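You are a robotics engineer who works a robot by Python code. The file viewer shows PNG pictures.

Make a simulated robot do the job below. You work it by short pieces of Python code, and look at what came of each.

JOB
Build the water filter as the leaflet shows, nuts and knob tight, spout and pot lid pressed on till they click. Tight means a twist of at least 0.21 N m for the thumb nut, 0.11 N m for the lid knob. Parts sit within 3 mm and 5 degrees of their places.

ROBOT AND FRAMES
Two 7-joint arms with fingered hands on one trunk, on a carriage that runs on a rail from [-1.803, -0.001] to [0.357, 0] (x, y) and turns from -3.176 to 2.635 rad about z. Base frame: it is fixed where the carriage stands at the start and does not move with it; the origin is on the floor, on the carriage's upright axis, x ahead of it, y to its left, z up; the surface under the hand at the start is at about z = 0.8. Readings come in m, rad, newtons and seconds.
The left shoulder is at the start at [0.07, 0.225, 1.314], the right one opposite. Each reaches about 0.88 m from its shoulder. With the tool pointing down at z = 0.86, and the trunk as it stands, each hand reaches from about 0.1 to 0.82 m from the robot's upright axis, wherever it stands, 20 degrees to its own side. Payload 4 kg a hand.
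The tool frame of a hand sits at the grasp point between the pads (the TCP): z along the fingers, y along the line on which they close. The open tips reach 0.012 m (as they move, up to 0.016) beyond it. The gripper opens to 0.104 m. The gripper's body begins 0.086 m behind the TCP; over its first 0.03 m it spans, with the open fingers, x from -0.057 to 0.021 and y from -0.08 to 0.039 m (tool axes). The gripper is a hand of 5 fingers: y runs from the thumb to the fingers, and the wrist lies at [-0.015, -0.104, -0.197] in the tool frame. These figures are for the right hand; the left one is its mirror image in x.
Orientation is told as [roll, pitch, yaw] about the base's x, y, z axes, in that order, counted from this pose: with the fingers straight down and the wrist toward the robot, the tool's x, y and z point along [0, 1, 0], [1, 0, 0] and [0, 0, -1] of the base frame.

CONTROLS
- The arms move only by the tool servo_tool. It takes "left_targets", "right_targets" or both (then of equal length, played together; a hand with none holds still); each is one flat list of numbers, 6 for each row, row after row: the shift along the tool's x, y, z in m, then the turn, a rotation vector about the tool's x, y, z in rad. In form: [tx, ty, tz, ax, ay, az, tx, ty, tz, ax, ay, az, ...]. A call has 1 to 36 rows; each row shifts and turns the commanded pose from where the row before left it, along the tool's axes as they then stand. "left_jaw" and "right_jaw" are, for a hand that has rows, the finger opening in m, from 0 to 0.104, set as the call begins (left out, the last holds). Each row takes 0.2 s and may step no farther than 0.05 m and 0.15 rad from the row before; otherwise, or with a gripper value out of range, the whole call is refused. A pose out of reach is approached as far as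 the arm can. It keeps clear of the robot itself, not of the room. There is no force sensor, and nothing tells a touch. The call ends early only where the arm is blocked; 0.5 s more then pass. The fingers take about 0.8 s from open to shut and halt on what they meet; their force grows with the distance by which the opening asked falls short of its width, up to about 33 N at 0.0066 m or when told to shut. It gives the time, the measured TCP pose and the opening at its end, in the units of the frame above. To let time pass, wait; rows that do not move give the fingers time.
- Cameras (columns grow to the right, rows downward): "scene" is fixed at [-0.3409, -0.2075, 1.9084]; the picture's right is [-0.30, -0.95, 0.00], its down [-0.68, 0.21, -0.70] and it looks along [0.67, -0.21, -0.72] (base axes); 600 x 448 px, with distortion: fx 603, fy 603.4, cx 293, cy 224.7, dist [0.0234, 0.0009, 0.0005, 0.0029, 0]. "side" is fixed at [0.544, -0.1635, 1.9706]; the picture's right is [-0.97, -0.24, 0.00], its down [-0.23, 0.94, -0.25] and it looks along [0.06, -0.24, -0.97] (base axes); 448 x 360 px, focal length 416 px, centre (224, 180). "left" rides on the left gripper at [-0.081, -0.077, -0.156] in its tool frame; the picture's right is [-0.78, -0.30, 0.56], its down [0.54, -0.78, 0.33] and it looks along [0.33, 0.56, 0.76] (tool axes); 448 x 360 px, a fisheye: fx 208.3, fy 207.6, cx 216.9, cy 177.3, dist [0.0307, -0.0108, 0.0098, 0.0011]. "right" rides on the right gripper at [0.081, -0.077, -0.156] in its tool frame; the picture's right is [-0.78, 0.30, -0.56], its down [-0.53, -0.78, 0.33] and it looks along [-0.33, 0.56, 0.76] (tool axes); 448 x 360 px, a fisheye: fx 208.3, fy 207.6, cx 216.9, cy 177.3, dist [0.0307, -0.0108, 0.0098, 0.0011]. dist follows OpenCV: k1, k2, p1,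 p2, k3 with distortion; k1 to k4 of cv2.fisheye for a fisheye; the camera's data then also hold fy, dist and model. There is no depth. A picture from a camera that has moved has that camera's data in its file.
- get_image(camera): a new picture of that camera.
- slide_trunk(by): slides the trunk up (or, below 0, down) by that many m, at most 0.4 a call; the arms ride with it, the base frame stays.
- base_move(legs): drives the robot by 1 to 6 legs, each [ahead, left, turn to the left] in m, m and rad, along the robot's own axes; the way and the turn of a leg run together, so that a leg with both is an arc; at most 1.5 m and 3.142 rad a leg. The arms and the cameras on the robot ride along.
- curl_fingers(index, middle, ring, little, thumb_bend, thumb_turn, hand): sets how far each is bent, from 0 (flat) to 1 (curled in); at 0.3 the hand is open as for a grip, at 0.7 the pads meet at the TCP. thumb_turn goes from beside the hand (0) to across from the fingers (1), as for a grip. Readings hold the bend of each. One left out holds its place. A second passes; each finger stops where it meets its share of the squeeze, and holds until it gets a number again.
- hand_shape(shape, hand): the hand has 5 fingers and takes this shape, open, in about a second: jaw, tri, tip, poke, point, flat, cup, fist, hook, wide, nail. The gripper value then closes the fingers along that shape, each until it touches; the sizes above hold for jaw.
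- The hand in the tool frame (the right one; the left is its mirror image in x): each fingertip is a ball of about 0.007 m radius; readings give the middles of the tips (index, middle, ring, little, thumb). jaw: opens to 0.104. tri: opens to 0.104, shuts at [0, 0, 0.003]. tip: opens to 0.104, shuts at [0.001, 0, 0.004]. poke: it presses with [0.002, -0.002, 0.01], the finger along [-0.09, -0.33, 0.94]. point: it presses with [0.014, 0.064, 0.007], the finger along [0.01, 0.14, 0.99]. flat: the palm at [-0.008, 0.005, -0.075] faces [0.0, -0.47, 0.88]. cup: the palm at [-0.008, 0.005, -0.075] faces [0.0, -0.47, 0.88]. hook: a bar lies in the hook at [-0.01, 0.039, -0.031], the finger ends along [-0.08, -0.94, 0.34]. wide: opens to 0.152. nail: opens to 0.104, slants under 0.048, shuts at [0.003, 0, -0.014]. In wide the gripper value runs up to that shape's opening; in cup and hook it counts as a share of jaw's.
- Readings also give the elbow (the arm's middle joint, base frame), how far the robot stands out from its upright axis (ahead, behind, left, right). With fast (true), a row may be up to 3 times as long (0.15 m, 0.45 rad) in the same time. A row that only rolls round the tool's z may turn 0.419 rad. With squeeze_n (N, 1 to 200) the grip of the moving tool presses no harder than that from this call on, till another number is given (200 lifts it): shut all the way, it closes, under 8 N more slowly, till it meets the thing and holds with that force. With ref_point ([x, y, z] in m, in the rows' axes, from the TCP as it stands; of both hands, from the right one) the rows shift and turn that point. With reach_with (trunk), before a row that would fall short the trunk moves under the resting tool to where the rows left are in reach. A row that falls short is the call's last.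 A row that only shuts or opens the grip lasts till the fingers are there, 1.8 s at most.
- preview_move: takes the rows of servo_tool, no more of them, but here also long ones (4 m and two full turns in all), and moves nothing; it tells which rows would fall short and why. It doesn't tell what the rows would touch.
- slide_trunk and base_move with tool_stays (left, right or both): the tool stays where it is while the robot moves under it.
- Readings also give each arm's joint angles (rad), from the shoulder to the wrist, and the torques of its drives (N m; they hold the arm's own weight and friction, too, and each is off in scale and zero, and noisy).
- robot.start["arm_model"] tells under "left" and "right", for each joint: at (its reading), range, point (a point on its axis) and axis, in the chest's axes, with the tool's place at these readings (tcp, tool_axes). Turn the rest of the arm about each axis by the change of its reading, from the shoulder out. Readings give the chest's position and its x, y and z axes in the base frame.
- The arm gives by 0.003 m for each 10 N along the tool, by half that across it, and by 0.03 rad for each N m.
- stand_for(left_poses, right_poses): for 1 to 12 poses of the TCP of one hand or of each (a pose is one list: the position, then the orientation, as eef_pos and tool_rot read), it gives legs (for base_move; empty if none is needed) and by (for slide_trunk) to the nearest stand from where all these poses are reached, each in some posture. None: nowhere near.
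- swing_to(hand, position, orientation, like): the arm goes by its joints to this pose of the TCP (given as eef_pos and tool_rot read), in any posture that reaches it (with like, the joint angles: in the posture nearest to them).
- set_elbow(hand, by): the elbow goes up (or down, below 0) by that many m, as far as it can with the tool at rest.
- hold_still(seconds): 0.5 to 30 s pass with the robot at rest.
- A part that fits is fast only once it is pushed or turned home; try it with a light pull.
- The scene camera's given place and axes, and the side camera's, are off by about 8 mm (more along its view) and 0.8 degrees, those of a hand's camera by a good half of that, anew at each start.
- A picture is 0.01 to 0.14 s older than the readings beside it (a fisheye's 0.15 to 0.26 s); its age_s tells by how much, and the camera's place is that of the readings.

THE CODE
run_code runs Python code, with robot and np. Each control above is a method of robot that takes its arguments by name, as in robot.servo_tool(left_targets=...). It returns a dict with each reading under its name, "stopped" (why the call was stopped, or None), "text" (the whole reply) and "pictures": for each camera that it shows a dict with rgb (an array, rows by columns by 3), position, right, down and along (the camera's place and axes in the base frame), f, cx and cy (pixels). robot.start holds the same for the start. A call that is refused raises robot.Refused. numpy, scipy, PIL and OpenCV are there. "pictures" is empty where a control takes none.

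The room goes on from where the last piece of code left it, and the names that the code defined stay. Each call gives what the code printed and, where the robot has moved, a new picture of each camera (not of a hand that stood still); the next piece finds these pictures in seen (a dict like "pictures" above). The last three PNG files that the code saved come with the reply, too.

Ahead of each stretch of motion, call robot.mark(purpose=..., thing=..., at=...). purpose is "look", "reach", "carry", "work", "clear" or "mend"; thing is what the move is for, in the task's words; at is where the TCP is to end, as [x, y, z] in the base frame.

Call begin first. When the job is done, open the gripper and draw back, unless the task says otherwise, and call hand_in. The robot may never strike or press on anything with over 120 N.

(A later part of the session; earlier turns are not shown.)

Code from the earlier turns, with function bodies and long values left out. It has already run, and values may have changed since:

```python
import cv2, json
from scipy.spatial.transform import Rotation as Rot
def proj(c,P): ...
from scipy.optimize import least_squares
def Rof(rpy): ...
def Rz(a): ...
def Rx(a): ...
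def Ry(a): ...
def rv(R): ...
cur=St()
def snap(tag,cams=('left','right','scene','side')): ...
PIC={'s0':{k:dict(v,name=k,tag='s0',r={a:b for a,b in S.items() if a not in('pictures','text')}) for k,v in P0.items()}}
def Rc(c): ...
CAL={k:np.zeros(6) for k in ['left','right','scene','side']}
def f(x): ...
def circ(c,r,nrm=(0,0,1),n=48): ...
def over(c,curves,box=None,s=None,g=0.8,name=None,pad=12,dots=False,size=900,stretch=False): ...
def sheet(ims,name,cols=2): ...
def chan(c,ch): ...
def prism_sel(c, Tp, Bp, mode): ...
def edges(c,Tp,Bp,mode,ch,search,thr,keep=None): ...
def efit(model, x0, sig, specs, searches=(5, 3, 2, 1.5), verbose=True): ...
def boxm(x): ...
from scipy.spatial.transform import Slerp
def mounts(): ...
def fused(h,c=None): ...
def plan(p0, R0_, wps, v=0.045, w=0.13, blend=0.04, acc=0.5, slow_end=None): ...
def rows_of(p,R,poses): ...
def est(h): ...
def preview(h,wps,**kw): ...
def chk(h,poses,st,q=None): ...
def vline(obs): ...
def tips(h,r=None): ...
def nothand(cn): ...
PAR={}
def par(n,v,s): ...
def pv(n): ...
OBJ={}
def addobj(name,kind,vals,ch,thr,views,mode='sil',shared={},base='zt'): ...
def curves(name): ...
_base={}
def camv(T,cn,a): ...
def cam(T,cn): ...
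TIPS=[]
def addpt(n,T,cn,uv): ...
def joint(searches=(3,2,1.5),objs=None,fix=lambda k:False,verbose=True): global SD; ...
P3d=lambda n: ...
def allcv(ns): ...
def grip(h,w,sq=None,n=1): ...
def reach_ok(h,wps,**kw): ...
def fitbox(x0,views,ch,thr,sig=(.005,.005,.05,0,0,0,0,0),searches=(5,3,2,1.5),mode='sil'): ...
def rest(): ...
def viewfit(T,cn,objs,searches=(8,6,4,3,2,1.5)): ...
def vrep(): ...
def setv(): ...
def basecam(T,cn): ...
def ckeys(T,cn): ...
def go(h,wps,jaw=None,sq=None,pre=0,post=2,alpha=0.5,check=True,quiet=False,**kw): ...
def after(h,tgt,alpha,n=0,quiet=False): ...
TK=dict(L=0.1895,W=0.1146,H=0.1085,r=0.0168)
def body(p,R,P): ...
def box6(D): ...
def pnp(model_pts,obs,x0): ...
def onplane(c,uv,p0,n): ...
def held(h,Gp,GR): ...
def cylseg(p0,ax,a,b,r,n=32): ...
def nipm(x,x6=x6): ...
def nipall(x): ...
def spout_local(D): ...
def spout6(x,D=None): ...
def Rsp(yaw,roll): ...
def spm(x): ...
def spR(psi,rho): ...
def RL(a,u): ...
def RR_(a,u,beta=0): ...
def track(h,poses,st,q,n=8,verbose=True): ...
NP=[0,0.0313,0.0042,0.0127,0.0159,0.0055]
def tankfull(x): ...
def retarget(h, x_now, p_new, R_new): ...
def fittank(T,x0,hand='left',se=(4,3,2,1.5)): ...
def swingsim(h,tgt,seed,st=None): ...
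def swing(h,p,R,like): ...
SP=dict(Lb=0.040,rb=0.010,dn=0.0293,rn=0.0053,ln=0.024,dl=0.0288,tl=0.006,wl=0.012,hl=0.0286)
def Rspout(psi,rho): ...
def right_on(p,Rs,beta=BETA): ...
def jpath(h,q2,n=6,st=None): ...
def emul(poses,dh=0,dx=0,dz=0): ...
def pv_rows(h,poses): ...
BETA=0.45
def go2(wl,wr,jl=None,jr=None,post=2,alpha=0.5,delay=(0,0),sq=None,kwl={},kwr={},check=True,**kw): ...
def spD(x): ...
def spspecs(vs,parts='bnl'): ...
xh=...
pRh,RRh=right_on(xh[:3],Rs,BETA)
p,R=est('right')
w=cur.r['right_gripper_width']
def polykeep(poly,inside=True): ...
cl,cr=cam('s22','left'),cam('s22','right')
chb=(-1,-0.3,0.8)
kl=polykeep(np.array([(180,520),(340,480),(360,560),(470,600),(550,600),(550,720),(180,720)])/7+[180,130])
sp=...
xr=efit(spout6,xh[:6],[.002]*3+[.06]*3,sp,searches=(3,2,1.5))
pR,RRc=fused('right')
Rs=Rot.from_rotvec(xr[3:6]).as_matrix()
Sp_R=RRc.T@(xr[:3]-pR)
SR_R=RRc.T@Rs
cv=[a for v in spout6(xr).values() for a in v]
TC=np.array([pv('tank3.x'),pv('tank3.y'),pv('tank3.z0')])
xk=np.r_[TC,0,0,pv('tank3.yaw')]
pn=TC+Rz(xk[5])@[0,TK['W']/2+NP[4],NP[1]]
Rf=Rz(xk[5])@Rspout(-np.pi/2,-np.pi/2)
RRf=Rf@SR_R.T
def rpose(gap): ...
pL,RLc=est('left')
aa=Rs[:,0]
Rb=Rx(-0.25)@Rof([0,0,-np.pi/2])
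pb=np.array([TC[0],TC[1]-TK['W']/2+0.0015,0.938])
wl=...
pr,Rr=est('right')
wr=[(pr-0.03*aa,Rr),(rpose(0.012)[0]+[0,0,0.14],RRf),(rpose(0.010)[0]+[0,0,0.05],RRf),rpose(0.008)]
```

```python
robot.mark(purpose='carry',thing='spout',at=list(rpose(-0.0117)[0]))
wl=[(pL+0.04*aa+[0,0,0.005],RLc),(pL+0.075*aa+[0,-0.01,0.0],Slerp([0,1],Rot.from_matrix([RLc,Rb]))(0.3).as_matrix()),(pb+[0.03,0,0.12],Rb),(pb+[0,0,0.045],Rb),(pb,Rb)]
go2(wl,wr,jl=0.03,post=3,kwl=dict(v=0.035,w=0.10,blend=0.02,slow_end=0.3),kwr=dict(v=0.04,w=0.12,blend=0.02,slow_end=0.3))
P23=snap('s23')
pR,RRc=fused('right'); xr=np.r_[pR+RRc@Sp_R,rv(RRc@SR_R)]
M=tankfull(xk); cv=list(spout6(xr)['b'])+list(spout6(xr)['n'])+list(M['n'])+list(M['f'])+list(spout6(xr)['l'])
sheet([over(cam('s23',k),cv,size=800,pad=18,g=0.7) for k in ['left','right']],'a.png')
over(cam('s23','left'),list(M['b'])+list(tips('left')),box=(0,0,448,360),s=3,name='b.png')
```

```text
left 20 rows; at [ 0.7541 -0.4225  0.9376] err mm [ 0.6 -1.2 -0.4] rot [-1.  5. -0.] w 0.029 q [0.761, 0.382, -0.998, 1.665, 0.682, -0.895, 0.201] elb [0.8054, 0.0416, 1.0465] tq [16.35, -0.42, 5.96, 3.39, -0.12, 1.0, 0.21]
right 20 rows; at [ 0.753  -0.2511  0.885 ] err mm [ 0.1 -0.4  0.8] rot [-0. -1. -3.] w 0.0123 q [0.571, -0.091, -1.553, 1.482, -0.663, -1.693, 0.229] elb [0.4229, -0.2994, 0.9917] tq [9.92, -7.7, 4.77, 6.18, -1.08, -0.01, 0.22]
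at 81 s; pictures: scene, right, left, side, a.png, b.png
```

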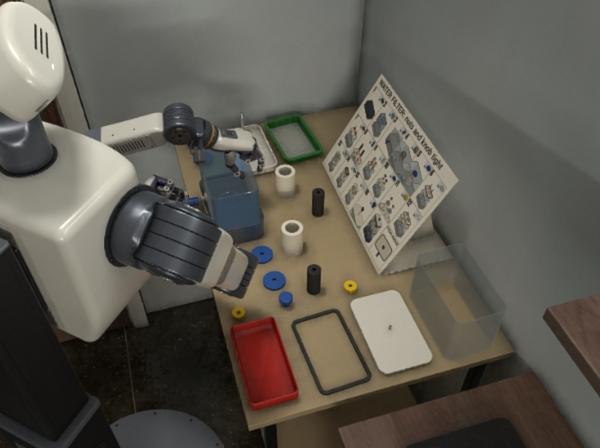

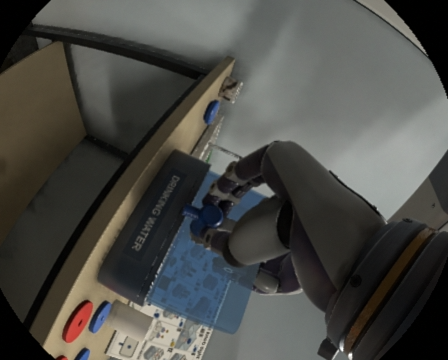

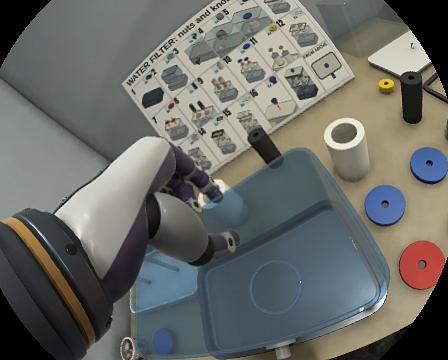

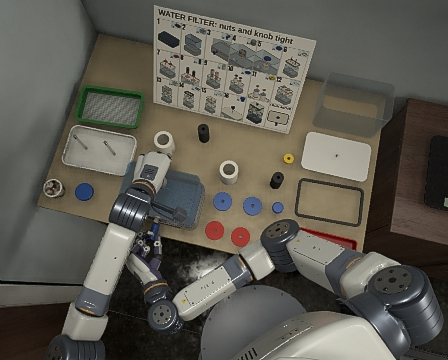

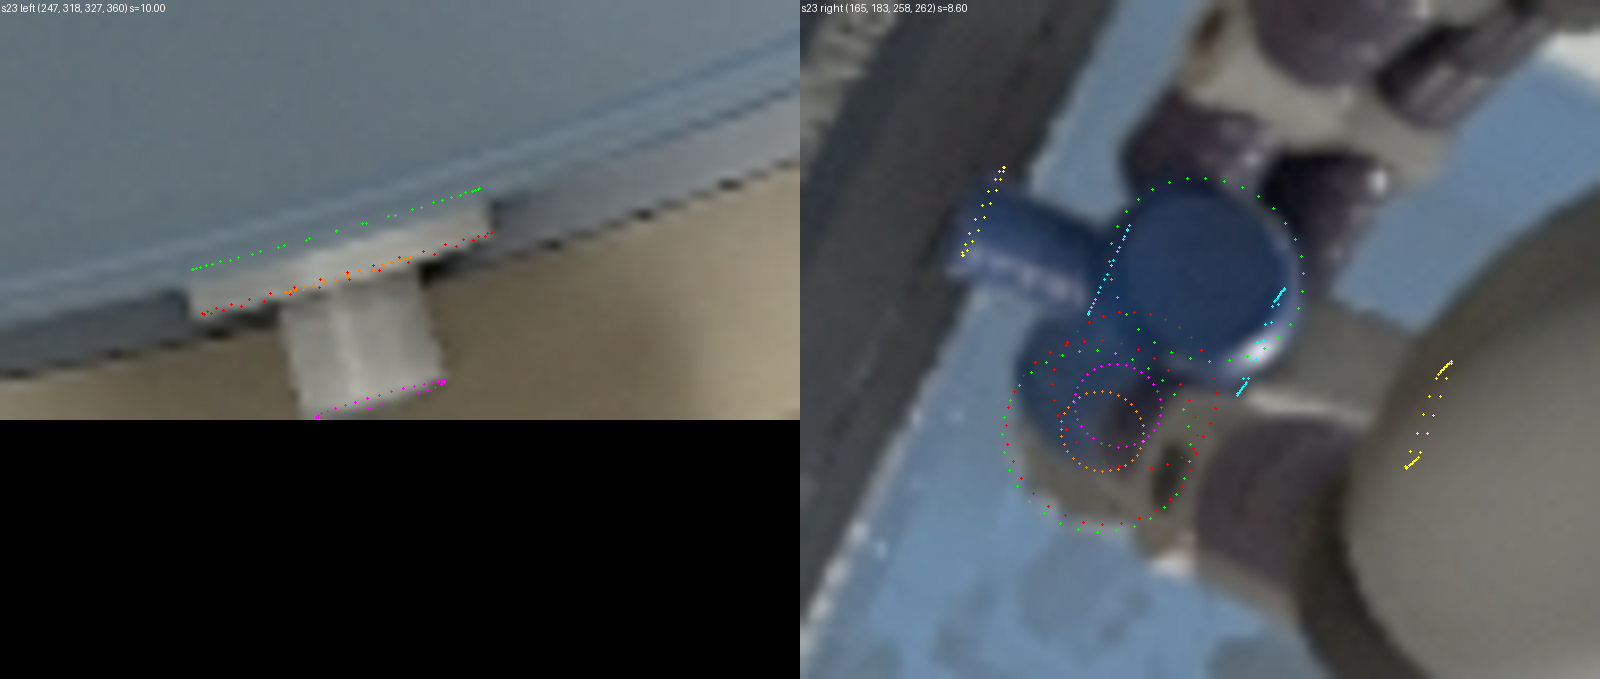

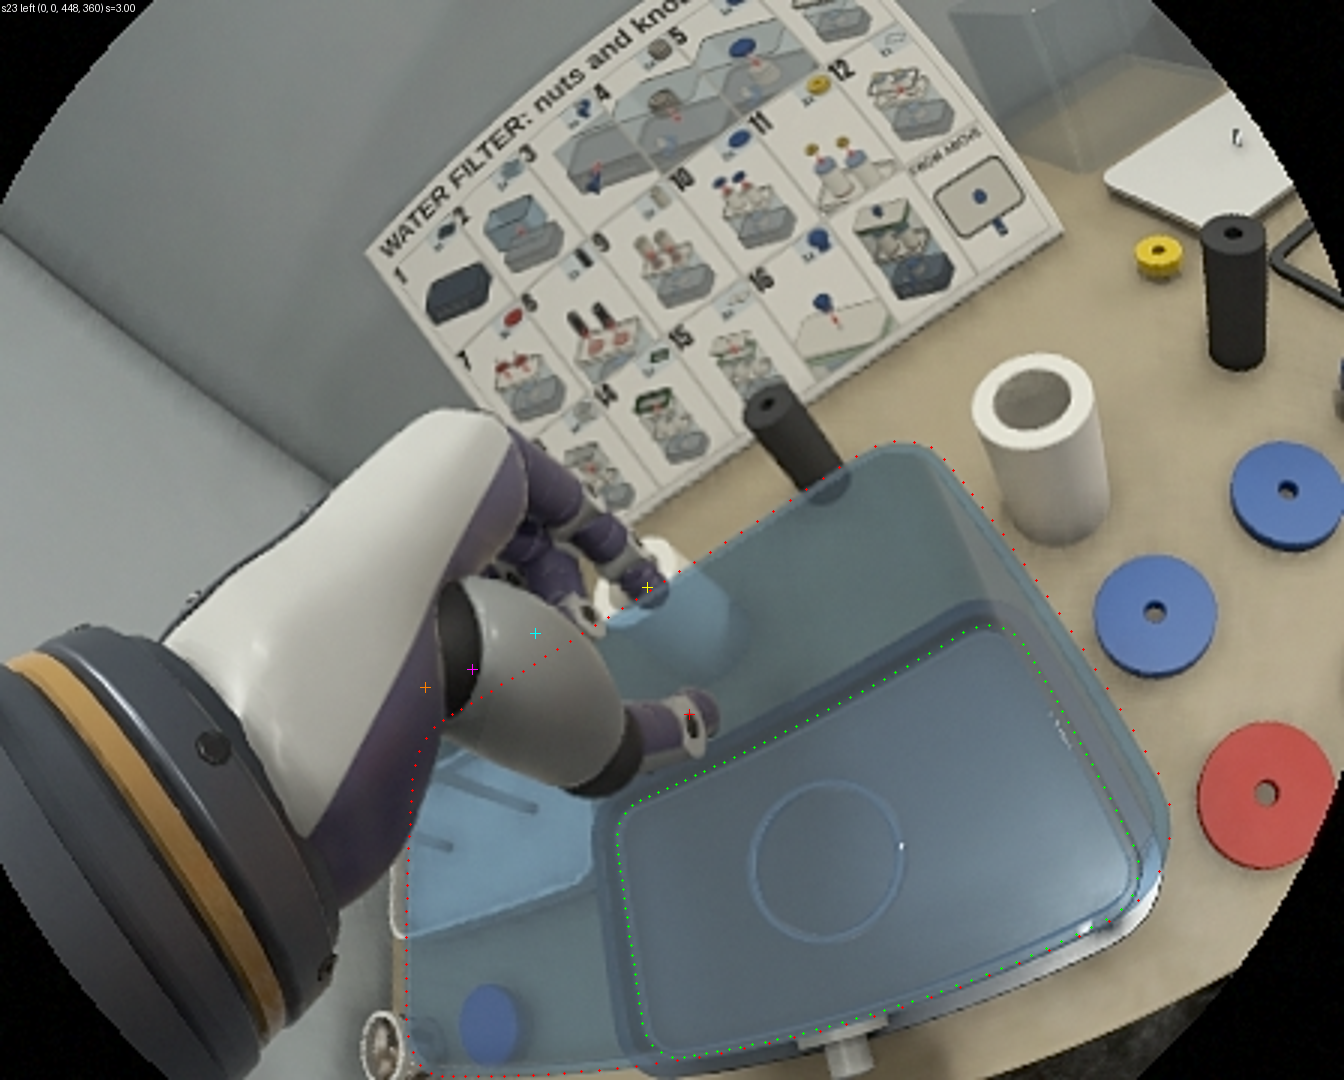

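```python
def virt(h,p,R):
    c=dict(cam('tool',h)); c['position']=np.array(p)+R@c['position']
    for k in('right','down','along'): c[k]=R@c[k]
    return c
for pit,roll in [(-0.25,0),(0,0),(0.15,0),(0,0.25),(0,-0.25),(0.1,-0.25)]:
    R_=Rx(pit)@Ry(roll)@Rof([0,0,-np.pi/2]); c=virt('left',pb,R_); print(pit,roll,c['position'],np.round(proj(c,[pn,pn+[0,0.02,0],pn+[0,0.045,0]])).tolist())
cr=cam('s23','right')
sheet([over(cr,[],box=(170,185,250,265),s=12,g=0.7),over(cam('s22','right'),[],box=(170,185,250,265),s=12,g=0.7)],'a.png')
over(cam('s23','side'),cv,box=(135,205,180,260),s=16,name='b.png')
print(cur.r['right_fingertips'])
```

```text
-0.25 0 [ 0.6748 -0.3084  1.0692] [[284.0, 356.0], [290.0, 378.0], [297.0, 404.0]]
0 0 [ 0.6748 -0.3443  1.093 ] [[291.0, 334.0], [298.0, 351.0], [305.0, 372.0]]
0.15 0 [ 0.6748 -0.3684  1.1028] [[292.0, 321.0], [299.0, 336.0], [307.0, 354.0]]
0 0.25 [ 0.7156 -0.3443  1.1077] [[278.0, 338.0], [284.0, 355.0], [292.0, 376.0]]
0 -0.25 [ 0.6389 -0.3443  1.0687] [[304.0, 331.0], [310.0, 348.0], [319.0, 369.0]]
0.1 -0.25 [ 0.6389 -0.3578  1.0758] [[307.0, 320.0], [314.0, 336.0], [323.0, 356.0]]
[[0.0079, 0.0139, 0.0036], [-0.0072, 0.0131, 0.0049], [-0.025, -0.0045, -0.0657], [-0.0371, -0.0059, -0.0712], [-0.0001, -0.015, 0.0026]]
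at 81 s; pictures: a.png, b.png
```

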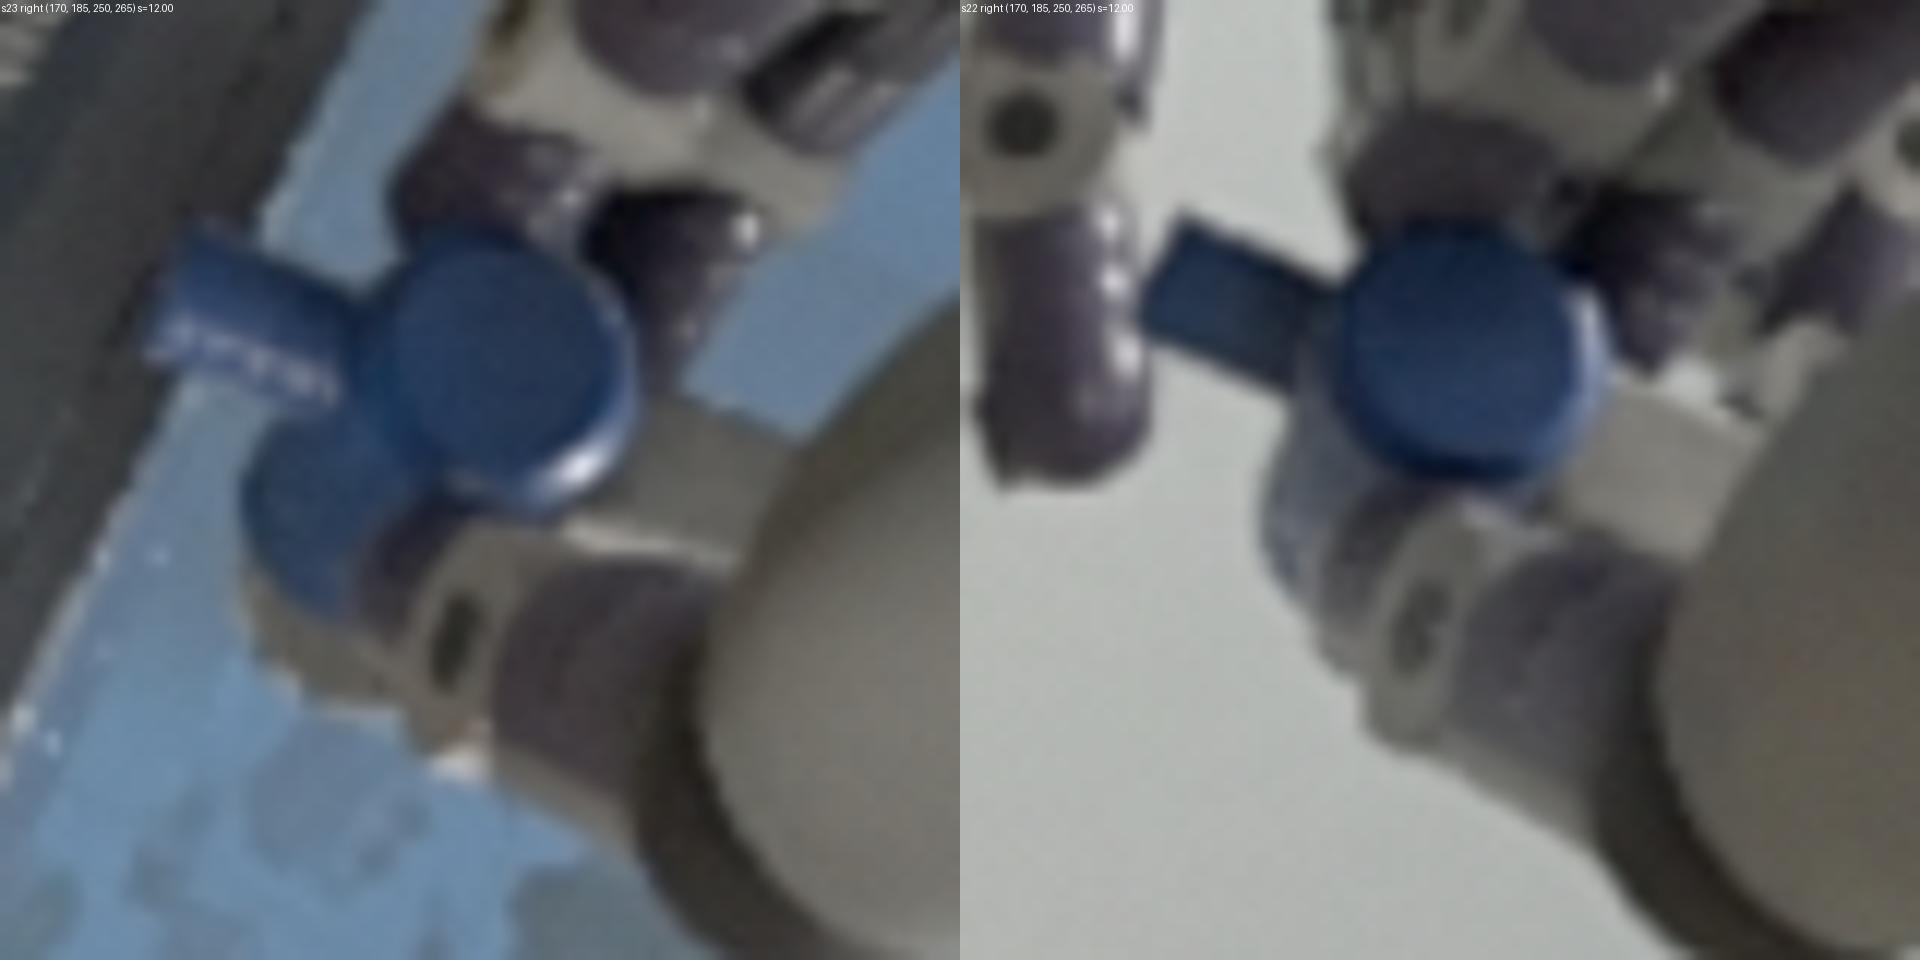

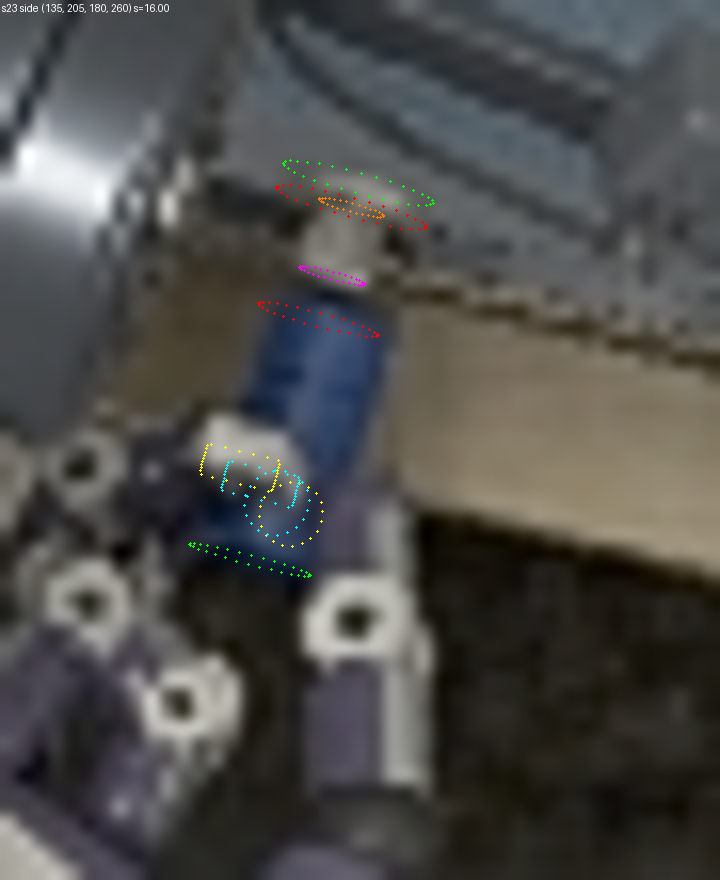

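```python
Rb=Rx(0.1)@Ry(-0.25)@Rof([0,0,-np.pi/2])
robot.mark(purpose='reach',thing='lower tank',at=list(pb))
go('left',[(pb+[0,-0.0005,0],Rb)],jaw=0.02,post=0)
grip('left',0.0,sq=20)
P24=snap('s24')
pR,RRc=fused('right'); xr=np.r_[pR+RRc@Sp_R,rv(RRc@SR_R)]
cl,cr=cam('s24','left'),cam('s24','right')
sheet([over(cl,cv,box=(280,290,360,360),s=12,g=0.7,stretch=True),over(cr,cv,box=(170,185,250,265),s=11,g=0.7)],'a.png')
over(cl,list(M['b'])+list(tips('left')),box=(100,60,448,360),s=3.5,name='b.png')
```

```text
left 5 rows; at [ 0.754  -0.4222  0.938 ] err mm [ 0.5 -0.3  0. ] rot [ 1. -1. -1.] w 0.0208 q [0.948, 0.213, -1.14, 1.552, 0.574, -1.321, 0.22] elb [0.8024, -0.0301, 1.0864] tq [17.44, -1.66, 5.18, 3.13, -0.27, 0.69, 0.07]
left grip w 0.0019 tips [[-0.0012, 0.0045, 0.0029], [0.0098, -0.004, -0.053], [0.0253, -0.0068, -0.0599], [0.0356, -0.0066, -0.0663], [-0.0005, -0.0071, 0.0018]] bend [0.71, 0.96, 0.98, 0.99, 0.69, 1.0] pos [0.7543, -0.423, 0.9387] None
at 84 s; pictures: scene, left, side, a.png, b.png
```

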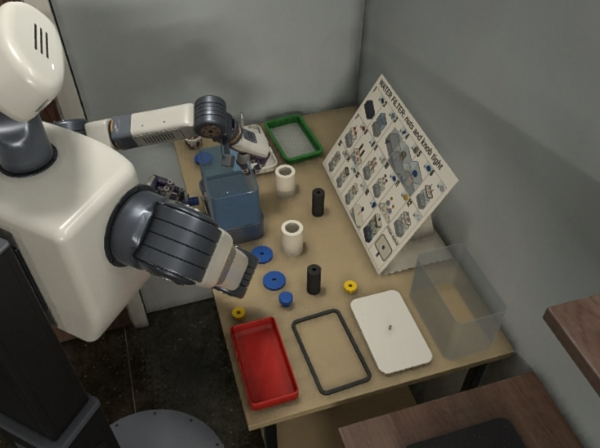

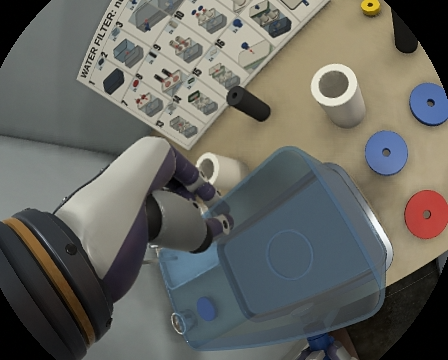

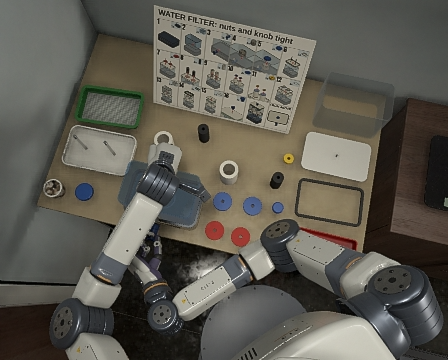

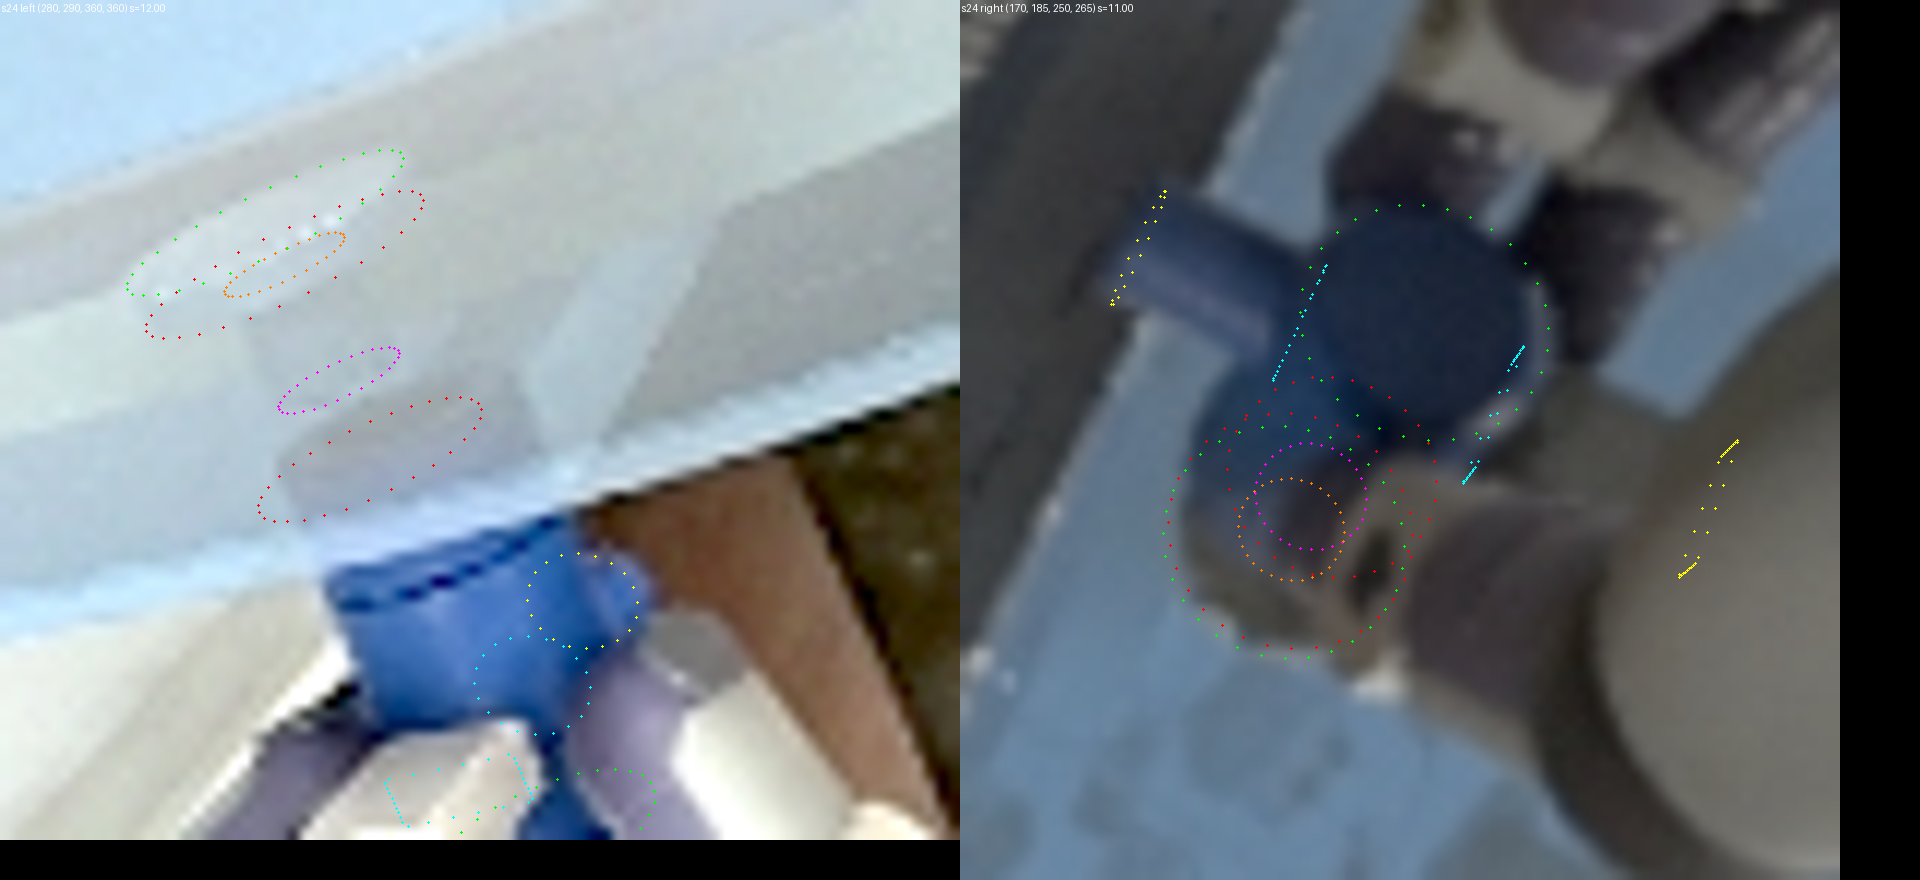

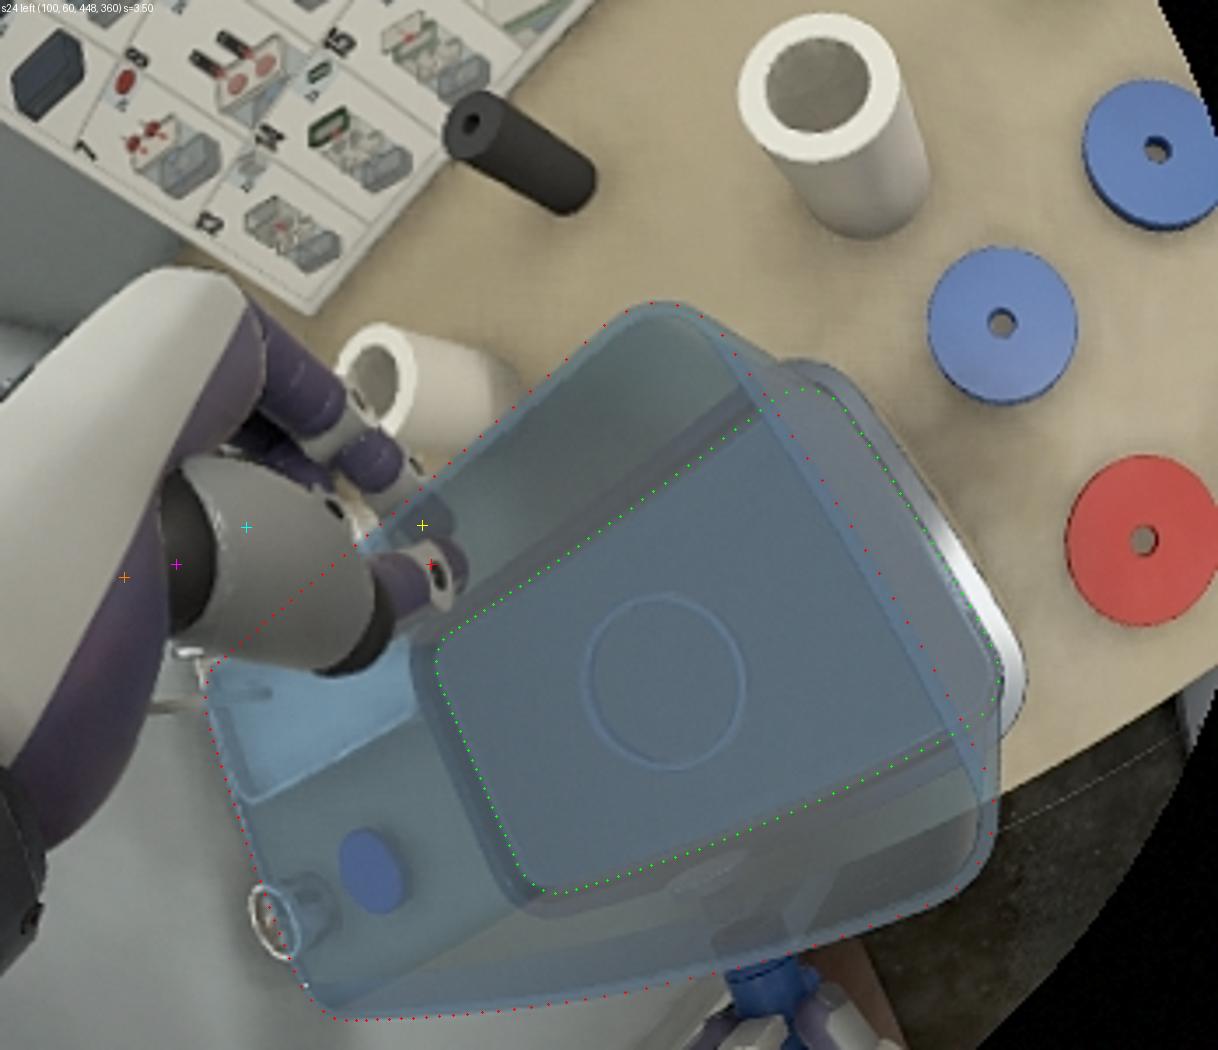

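```python
for T in ['s23','s24']:
    for n in ['R1','B1','B2','S2','C1','C2','N2']: OBJ[n]['views'].append((T,'left'))
for n in ['R1','B1','PL','stand']: OBJ[n]['views'].append(('s23','right'))
OBJ['tank3']['views']+=[('s23','left'),('s20','left')]
for n in ['R1','R2','B1','B2','C2','N1','N2']: OBJ[n]['views'].append(('s20','left'))
for n in ['PL']: OBJ[n]['views'].append(('s20','right'))
for T in ['s20','s23','s24']: ckeys(T,'left'); ckeys(T,'right')
ft=np.array(PIC['s20']['right']['r']['right_fingertips'])
for i,uv in enumerate([(568,362),(690,437)]): TIPS.append(('tool','right',ft[i],np.array(uv)/9-0.5+[150,150],0.8))
mounts(); _base.clear(); setv(); joint(searches=(3,2,1.5),verbose=False); print(CAL,pv('zt'),[round(pv(k),4) for k in OBJ['tank3']['keys']])
for k2,k1 in zip(ckeys('s24','right')[6:],ckeys('s23','right')[6:]): PAR[k2][0]=PAR[k1][0]
print(PIC['s23']['right']['position'],PIC['s24']['right']['position'])
TC=np.array([pv('tank3.x'),pv('tank3.y'),pv('tank3.z0')]); xk3=np.r_[TC,0,0,pv('tank3.yaw')]
cl,cr,cr3=cam('s24','left'),cam('s24','right'),cam('s23','right')
NP=[0,0.0313,0.0042,0.0127,0.0159,0.0057]
xk=efit(tankfull,xk3,[.002,.002,.001,.01,.01,.01],[(cl,'b','top','blue',3,nothand('left')),(cam('s24','scene'),'b','topfar','blue',6),(cr,'b','sil','blue',8,lambda P,q:(P[:,0]<0.70)&nothand('right')(P,q))],searches=(2,1.5))
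M=tankfull(xk)
kr=polykeep(np.array([(130,200),(420,220),(640,260),(660,420),(560,520),(440,480),(340,640),(220,600),(130,380)])/12+[170,185])
kl=polykeep(np.array([(240,350),(520,350),(600,520),(660,600),(560,660),(380,730),(300,620)])/12+[280,290])
sp=[(cl,'b','sil',(-1,0,0.7),3,kl),(cr,'b','sil',(-1,-0.3,0.8),4,kr),(cr3,'b','sil',(-1,-0.3,0.8),4,kr),(cr3,'n','sil',(-1,-0.3,0.8),4),(cr3,'l','sil',(1,0,-1),6,polykeep(np.array([(670,370),(810,400),(790,460),(670,430)])/12+[170,185])),(cam('s23','side'),'b','sil','blue',8),(cl,'n','sil','blue',8,polykeep(np.array([(590,530),(680,560),(660,630),(600,650)])/12+[280,290]))]
xr0=xr.copy(); Rr0=Rot.from_rotvec(xr[3:]).as_matrix(); xr=efit(spout6,np.r_[xr0[:3]+[-0.001,-0.001,-0.003],rv(Rx(0.09)@Rr0)],[.002]*3+[.06]*3,sp,searches=(3,2,1.5))
Rs=Rot.from_rotvec(xr[3:]).as_matrix(); pn=M['n'][0].mean(0)
print('socket - nipple tip mm',1000*(xr[:3]-pn),'rot off',rv(Rs@(Rz(xk[5])@Rspout(-np.pi/2,-np.pi/2)).T))
S_=spout6(xr); cv=list(S_['b'])+list(S_['n'])+list(M['n'])+list(M['f'])+list(S_['l'])
sheet([over(cl,cv,box=(280,290,360,360),s=12,g=0.7,stretch=True),over(cr3,cv,box=(170,185,250,265),s=11,g=0.7)],'a.png')
over(cam('s23','side'),cv,box=(135,205,180,260),s=14,name='b.png')
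```

```text
{'left': array([-0.0018,  0.0015,  0.0008,  0.001 , -0.0005, -0.002 ]), 'right': array([ 0.0008, -0.0016,  0.0021,  0.002 ,  0.0076, -0.0088]), 'scene': array([-0.008 , -0.0014, -0.0056, -0.0121, -0.0048, -0.0038]), 'side': array([ 0.0017,  0.0038, -0.003 ,  0.0109,  0.0071,  0.0041])} 0.8039857123431825 [np.float64(0.7532), np.float64(-0.3648), np.float64(0.0023), np.float64(0.1083), np.float64(0.1897), np.float64(0.1148), np.float64(0.017), np.float64(0.8509)]
[ 0.6721 -0.0774  0.8724] [ 0.6721 -0.0775  0.8725]
x [ 0.7529 -0.3654  0.8512 -0.0009 -0.0003 -0.0051] 
sd [0.0002 0.0003 0.0001 0.0039 0.0013 0.0016] 
 [('s24', 'left', 'b', 97, 0.06), ('s24', 'scene', 'b', 32, 0.22), ('s24', 'right', 'b', 31, 0.13)]
x [ 0.7521 -0.2851  0.8773  0.0936  0.04   -1.5833] 
sd [0.0003 0.0003 0.0003 0.017  0.0176 0.0121] 
 [('s24', 'left', 'b', 7, 0.97), ('s24', 'right', 'b', 30, 0.2), ('s23', 'right', 'b', 32, 0.43), ('s23', 'right', 'n', 11, 0.72), ('s23', 'right', 'l', 0, None), ('s23', 'side', 'b', 43, 0.13), ('s24', 'left', 'n', 7, 0.09)]
socket - nipple tip mm [-1.1443  7.0743 -5.213 ] rot off [ 0.0848 -0.0343 -0.0086]
at 84 s; pictures: a.png, b.png
```

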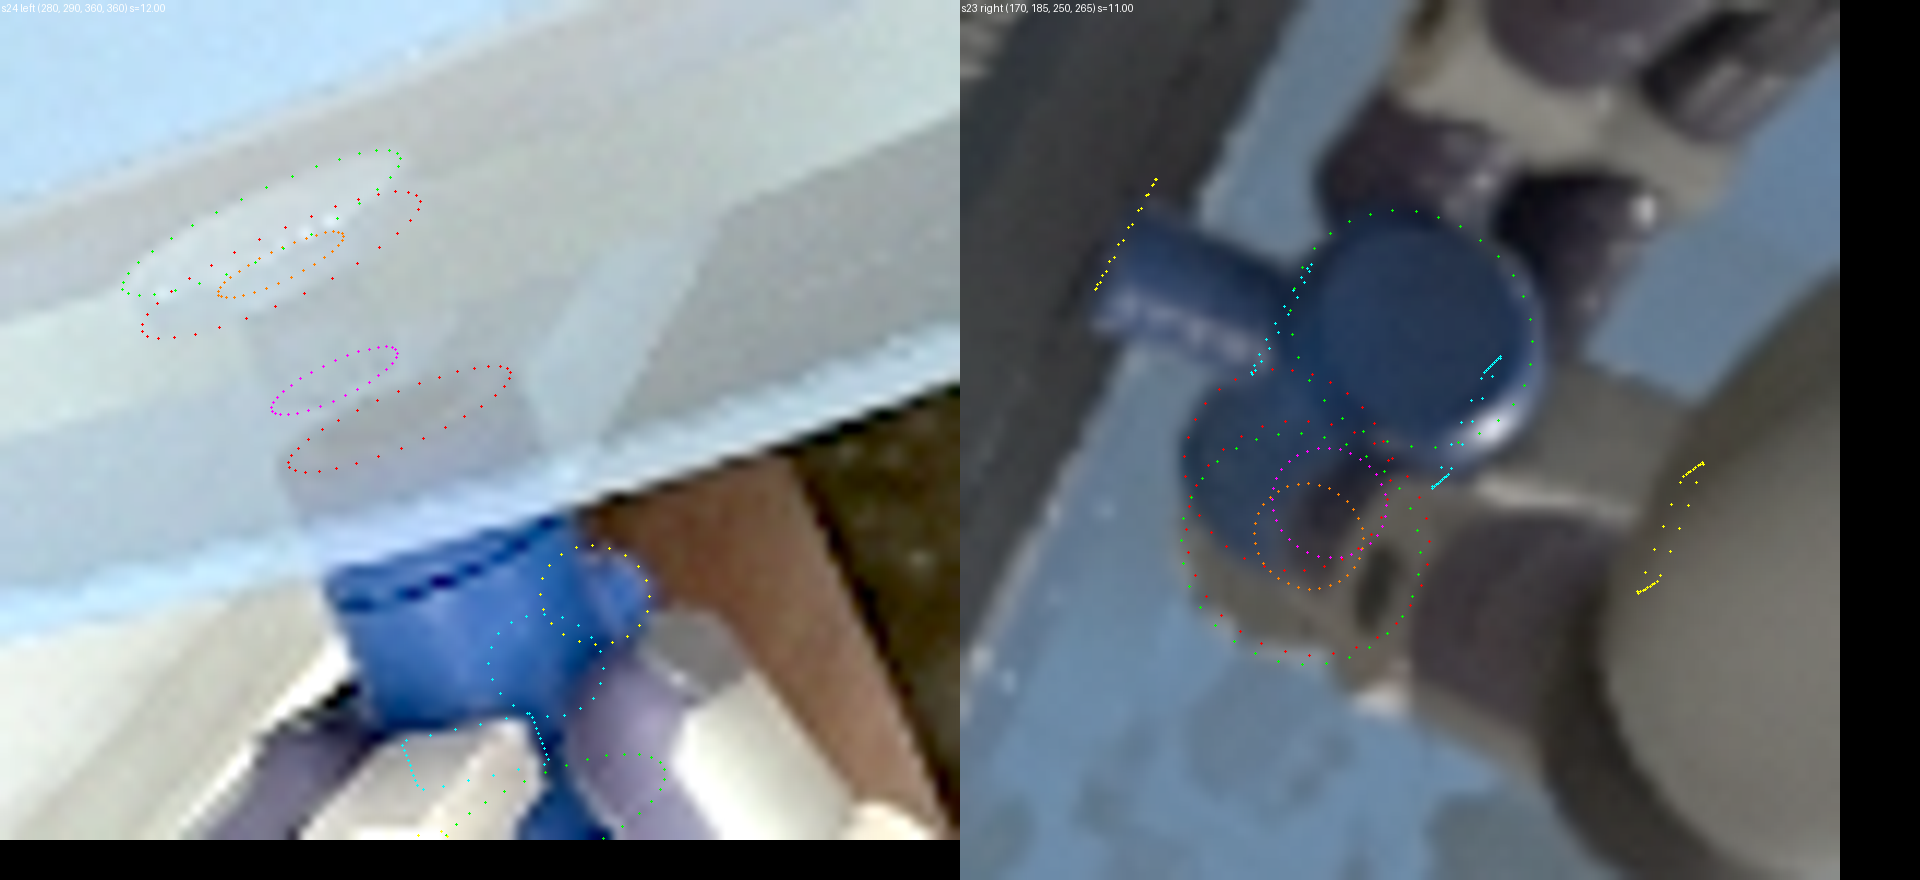

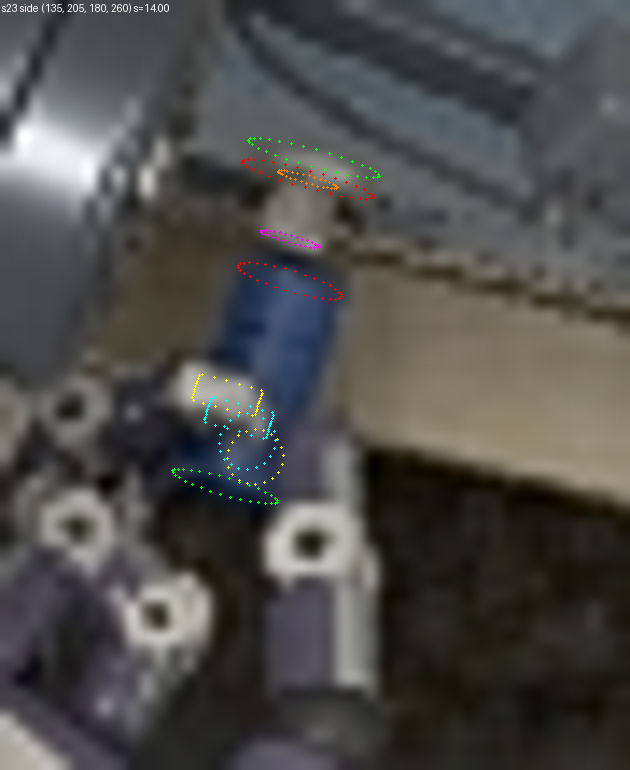

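```python
def hullpts(c,Tp,Bp):
    q=proj(c,np.vstack([Tp,Bp])); return q[cv2.convexHull(np.float32(q),returnPoints=False)[:,0]]
def sdist(poly,pts):
    a=poly; b=np.roll(poly,-1,0); d=b-a; out=[]
    for p in pts:
        t=np.clip(np.sum((p-a)*d,1)/np.sum(d*d,1),0,1); dist=np.linalg.norm(a+t[:,None]*d-p,axis=1).min()
        cr_=d[:,0]*(p-a)[:,1]-d[:,1]*(p-a)[:,0]; out.append(-dist if (np.all(cr_>=-1e-9) or np.all(cr_<=1e-9)) else dist)
    return np.array(out)
def mfit(model,x0,sig,picks):
    x0=np.array(x0,float); sig=np.array(sig,float)
    def f(y):
        M=model(x0+y*sig); return np.r_[np.concatenate([sdist(hullpts(c,*M[n]),np.array(p,float))/s for c,n,p,s in picks]),y]
    s=least_squares(f,np.zeros(len(x0)),diff_step=None,jac='3-point'); x=x0+s.x*sig
    print('x',x,'sd',np.sqrt(np.diag(np.linalg.inv(s.jac.T@s.jac)))*sig); M=model(x)
    for c,n,p,_ in picks: print(c['tag'],c['name'],n,np.round(sdist(hullpts(c,*M[n]),np.array(p,float)),1))
    return x
px=lambda pts,s,o: np.array(pts,float)/s-0.5+o
picks=[(cr3,'n',px([(230,232),(290,258),(345,284),(200,372),(260,396),(170,285)],12,[170,185]),0.4),
(cr3,'l',px([(700,402),(780,433),(640,552),(700,565)],12,[170,185]),0.5),
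(cr3,'b',px([(262,450),(241,510),(262,572),(310,615),(500,233),(585,270),(635,370),(615,455),(420,250)],12,[170,185]),0.4),
(cl,'b',px([(330,590),(352,665),(283,470),(572,520),(520,380)],12,[280,290]),0.5),
(cl,'n',px([(650,598),(625,555)],12,[280,290]),0.6),
(cl,'l',px([(440,728),(510,720),(540,770),(345,780)],12,[280,290]),0.6),
(cam('s23','side'),'b',px([(262,340),(248,390),(392,340),(372,430),(340,297)],16,[135,205]),0.4),
(cam('s23','side'),'l',px([(240,413),(203,440),(297,455)],16,[135,205]),0.5)]
xr=mfit(spout6,xr,[.003]*3+[.15]*3,picks)
Rs=Rot.from_rotvec(xr[3:]).as_matrix()
print('socket - nipple tip mm',1000*(xr[:3]-pn),'rot off',rv(Rs@(Rz(xk[5])@Rspout(-np.pi/2,-np.pi/2)).T))
S_=spout6(xr); cv=list(S_['b'])+list(S_['n'])+list(M['n'])+list(M['f'])+list(S_['l'])
sheet([over(cl,cv,box=(280,290,360,360),s=12,g=0.7,stretch=True),over(cr3,cv,box=(170,185,250,265),s=11,g=0.7)],'a.png')
```

```text
x [ 0.7518 -0.2854  0.8772  0.0011  0.1787 -1.604 ] sd [0.0003 0.0003 0.0003 0.0073 0.0116 0.0106]
s23 right n [ 0.3  0.1 -0.2  0.   0.   0.2]
s23 right l [ 0.7  0.7 -0.4 -1.1]
s23 right b [-0.1  0.2  0.2  0.3 -0.4 -0.4 -0.2  0.8  0.1]
s24 left b [0.3 0.5 0.8 0.6 0.3]
s24 left n [-1.8 -0.6]
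s24 left l [ 0.1  0.7  1.8 -0.5]
s23 side b [-0.  -0.3  0.   0.7  0.7]
s23 side l [ 0.6 -0.5  0.3]
socket - nipple tip mm [-1.433   6.8323 -5.306 ] rot off [ 0.1142  0.1122 -0.0317]
at 84 s; pictures: a.png
```

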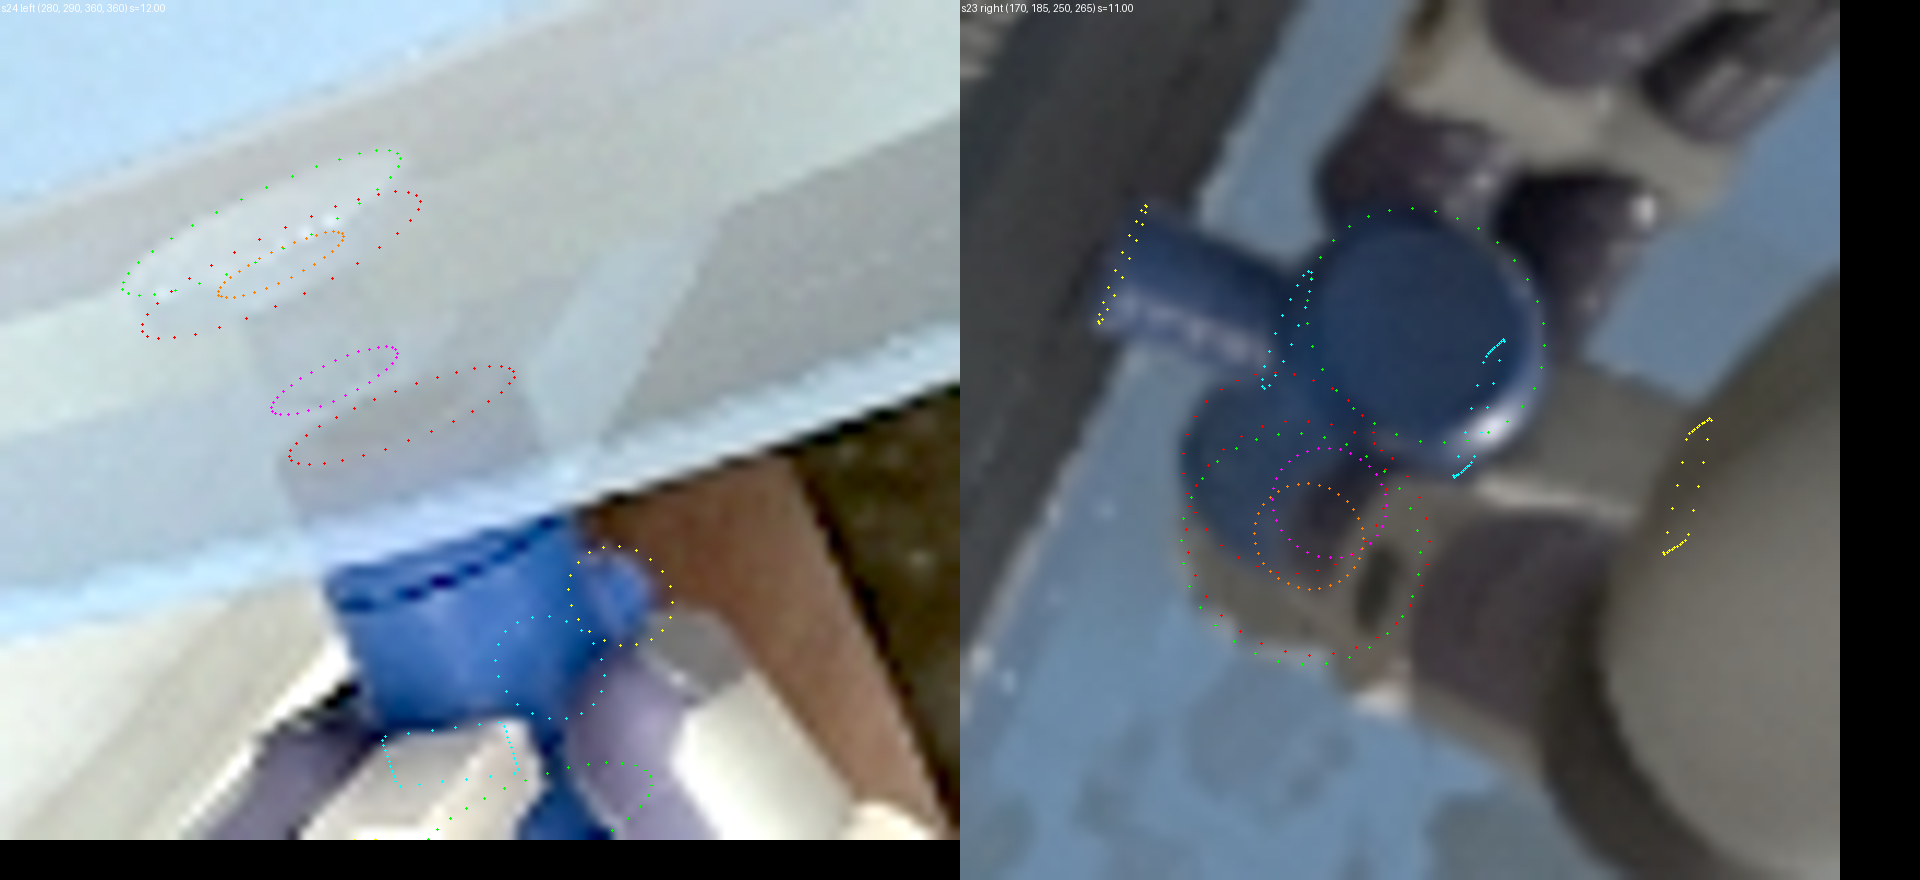

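```python
Rf=Rz(xk[5])@Rspout(-np.pi/2,-np.pi/2)
xr_=np.r_[xr[:3],rv(Rot.from_rotvec([0.11,0.10,-0.028]).as_matrix()@Rf)]
robot.mark(purpose='carry',thing='spout',at=list(est('right')[0]+[0,-0.019,0.002]))
go('right',[retarget('right',xr_,pn+[0,0.003,0],Rf)],v=0.01,w=0.05,post=3,alpha=0)
P25=snap('s25')
cl,cr=cam('s25','left'),cam('s25','right')
xr=np.r_[pn+[0,0.003,0],rv(Rf)]
S_=spout6(xr); cv=list(S_['b'])+list(S_['n'])+list(M['n'])+list(M['f'])+list(S_['l'])
sheet([over(cl,cv,box=(280,290,360,360),s=12,g=0.7,stretch=True),over(cr,cv,box=(170,185,250,265),s=12,g=0.6)],'a.png')
print(cur.r['right_fingertips'])
```

```text
right 8 rows; at [ 0.7526 -0.2541  0.8851] err mm [-0.3  0.  -1. ] rot [-2. -2.  2.] w 0.0121 q [0.527, -0.073, -1.581, 1.442, -0.852, -1.646, 0.272] elb [0.4087, -0.2954, 0.9831] tq [9.54, -7.82, 4.63, 5.99, -1.1, -0.07, 0.24]
[[0.0091, 0.0138, 0.0037], [-0.0085, 0.012, 0.0035], [-0.025, -0.0045, -0.0657], [-0.0371, -0.0059, -0.0712], [-0.0001, -0.0152, 0.0031]]
at 86 s; pictures: scene, right, side, a.png
```

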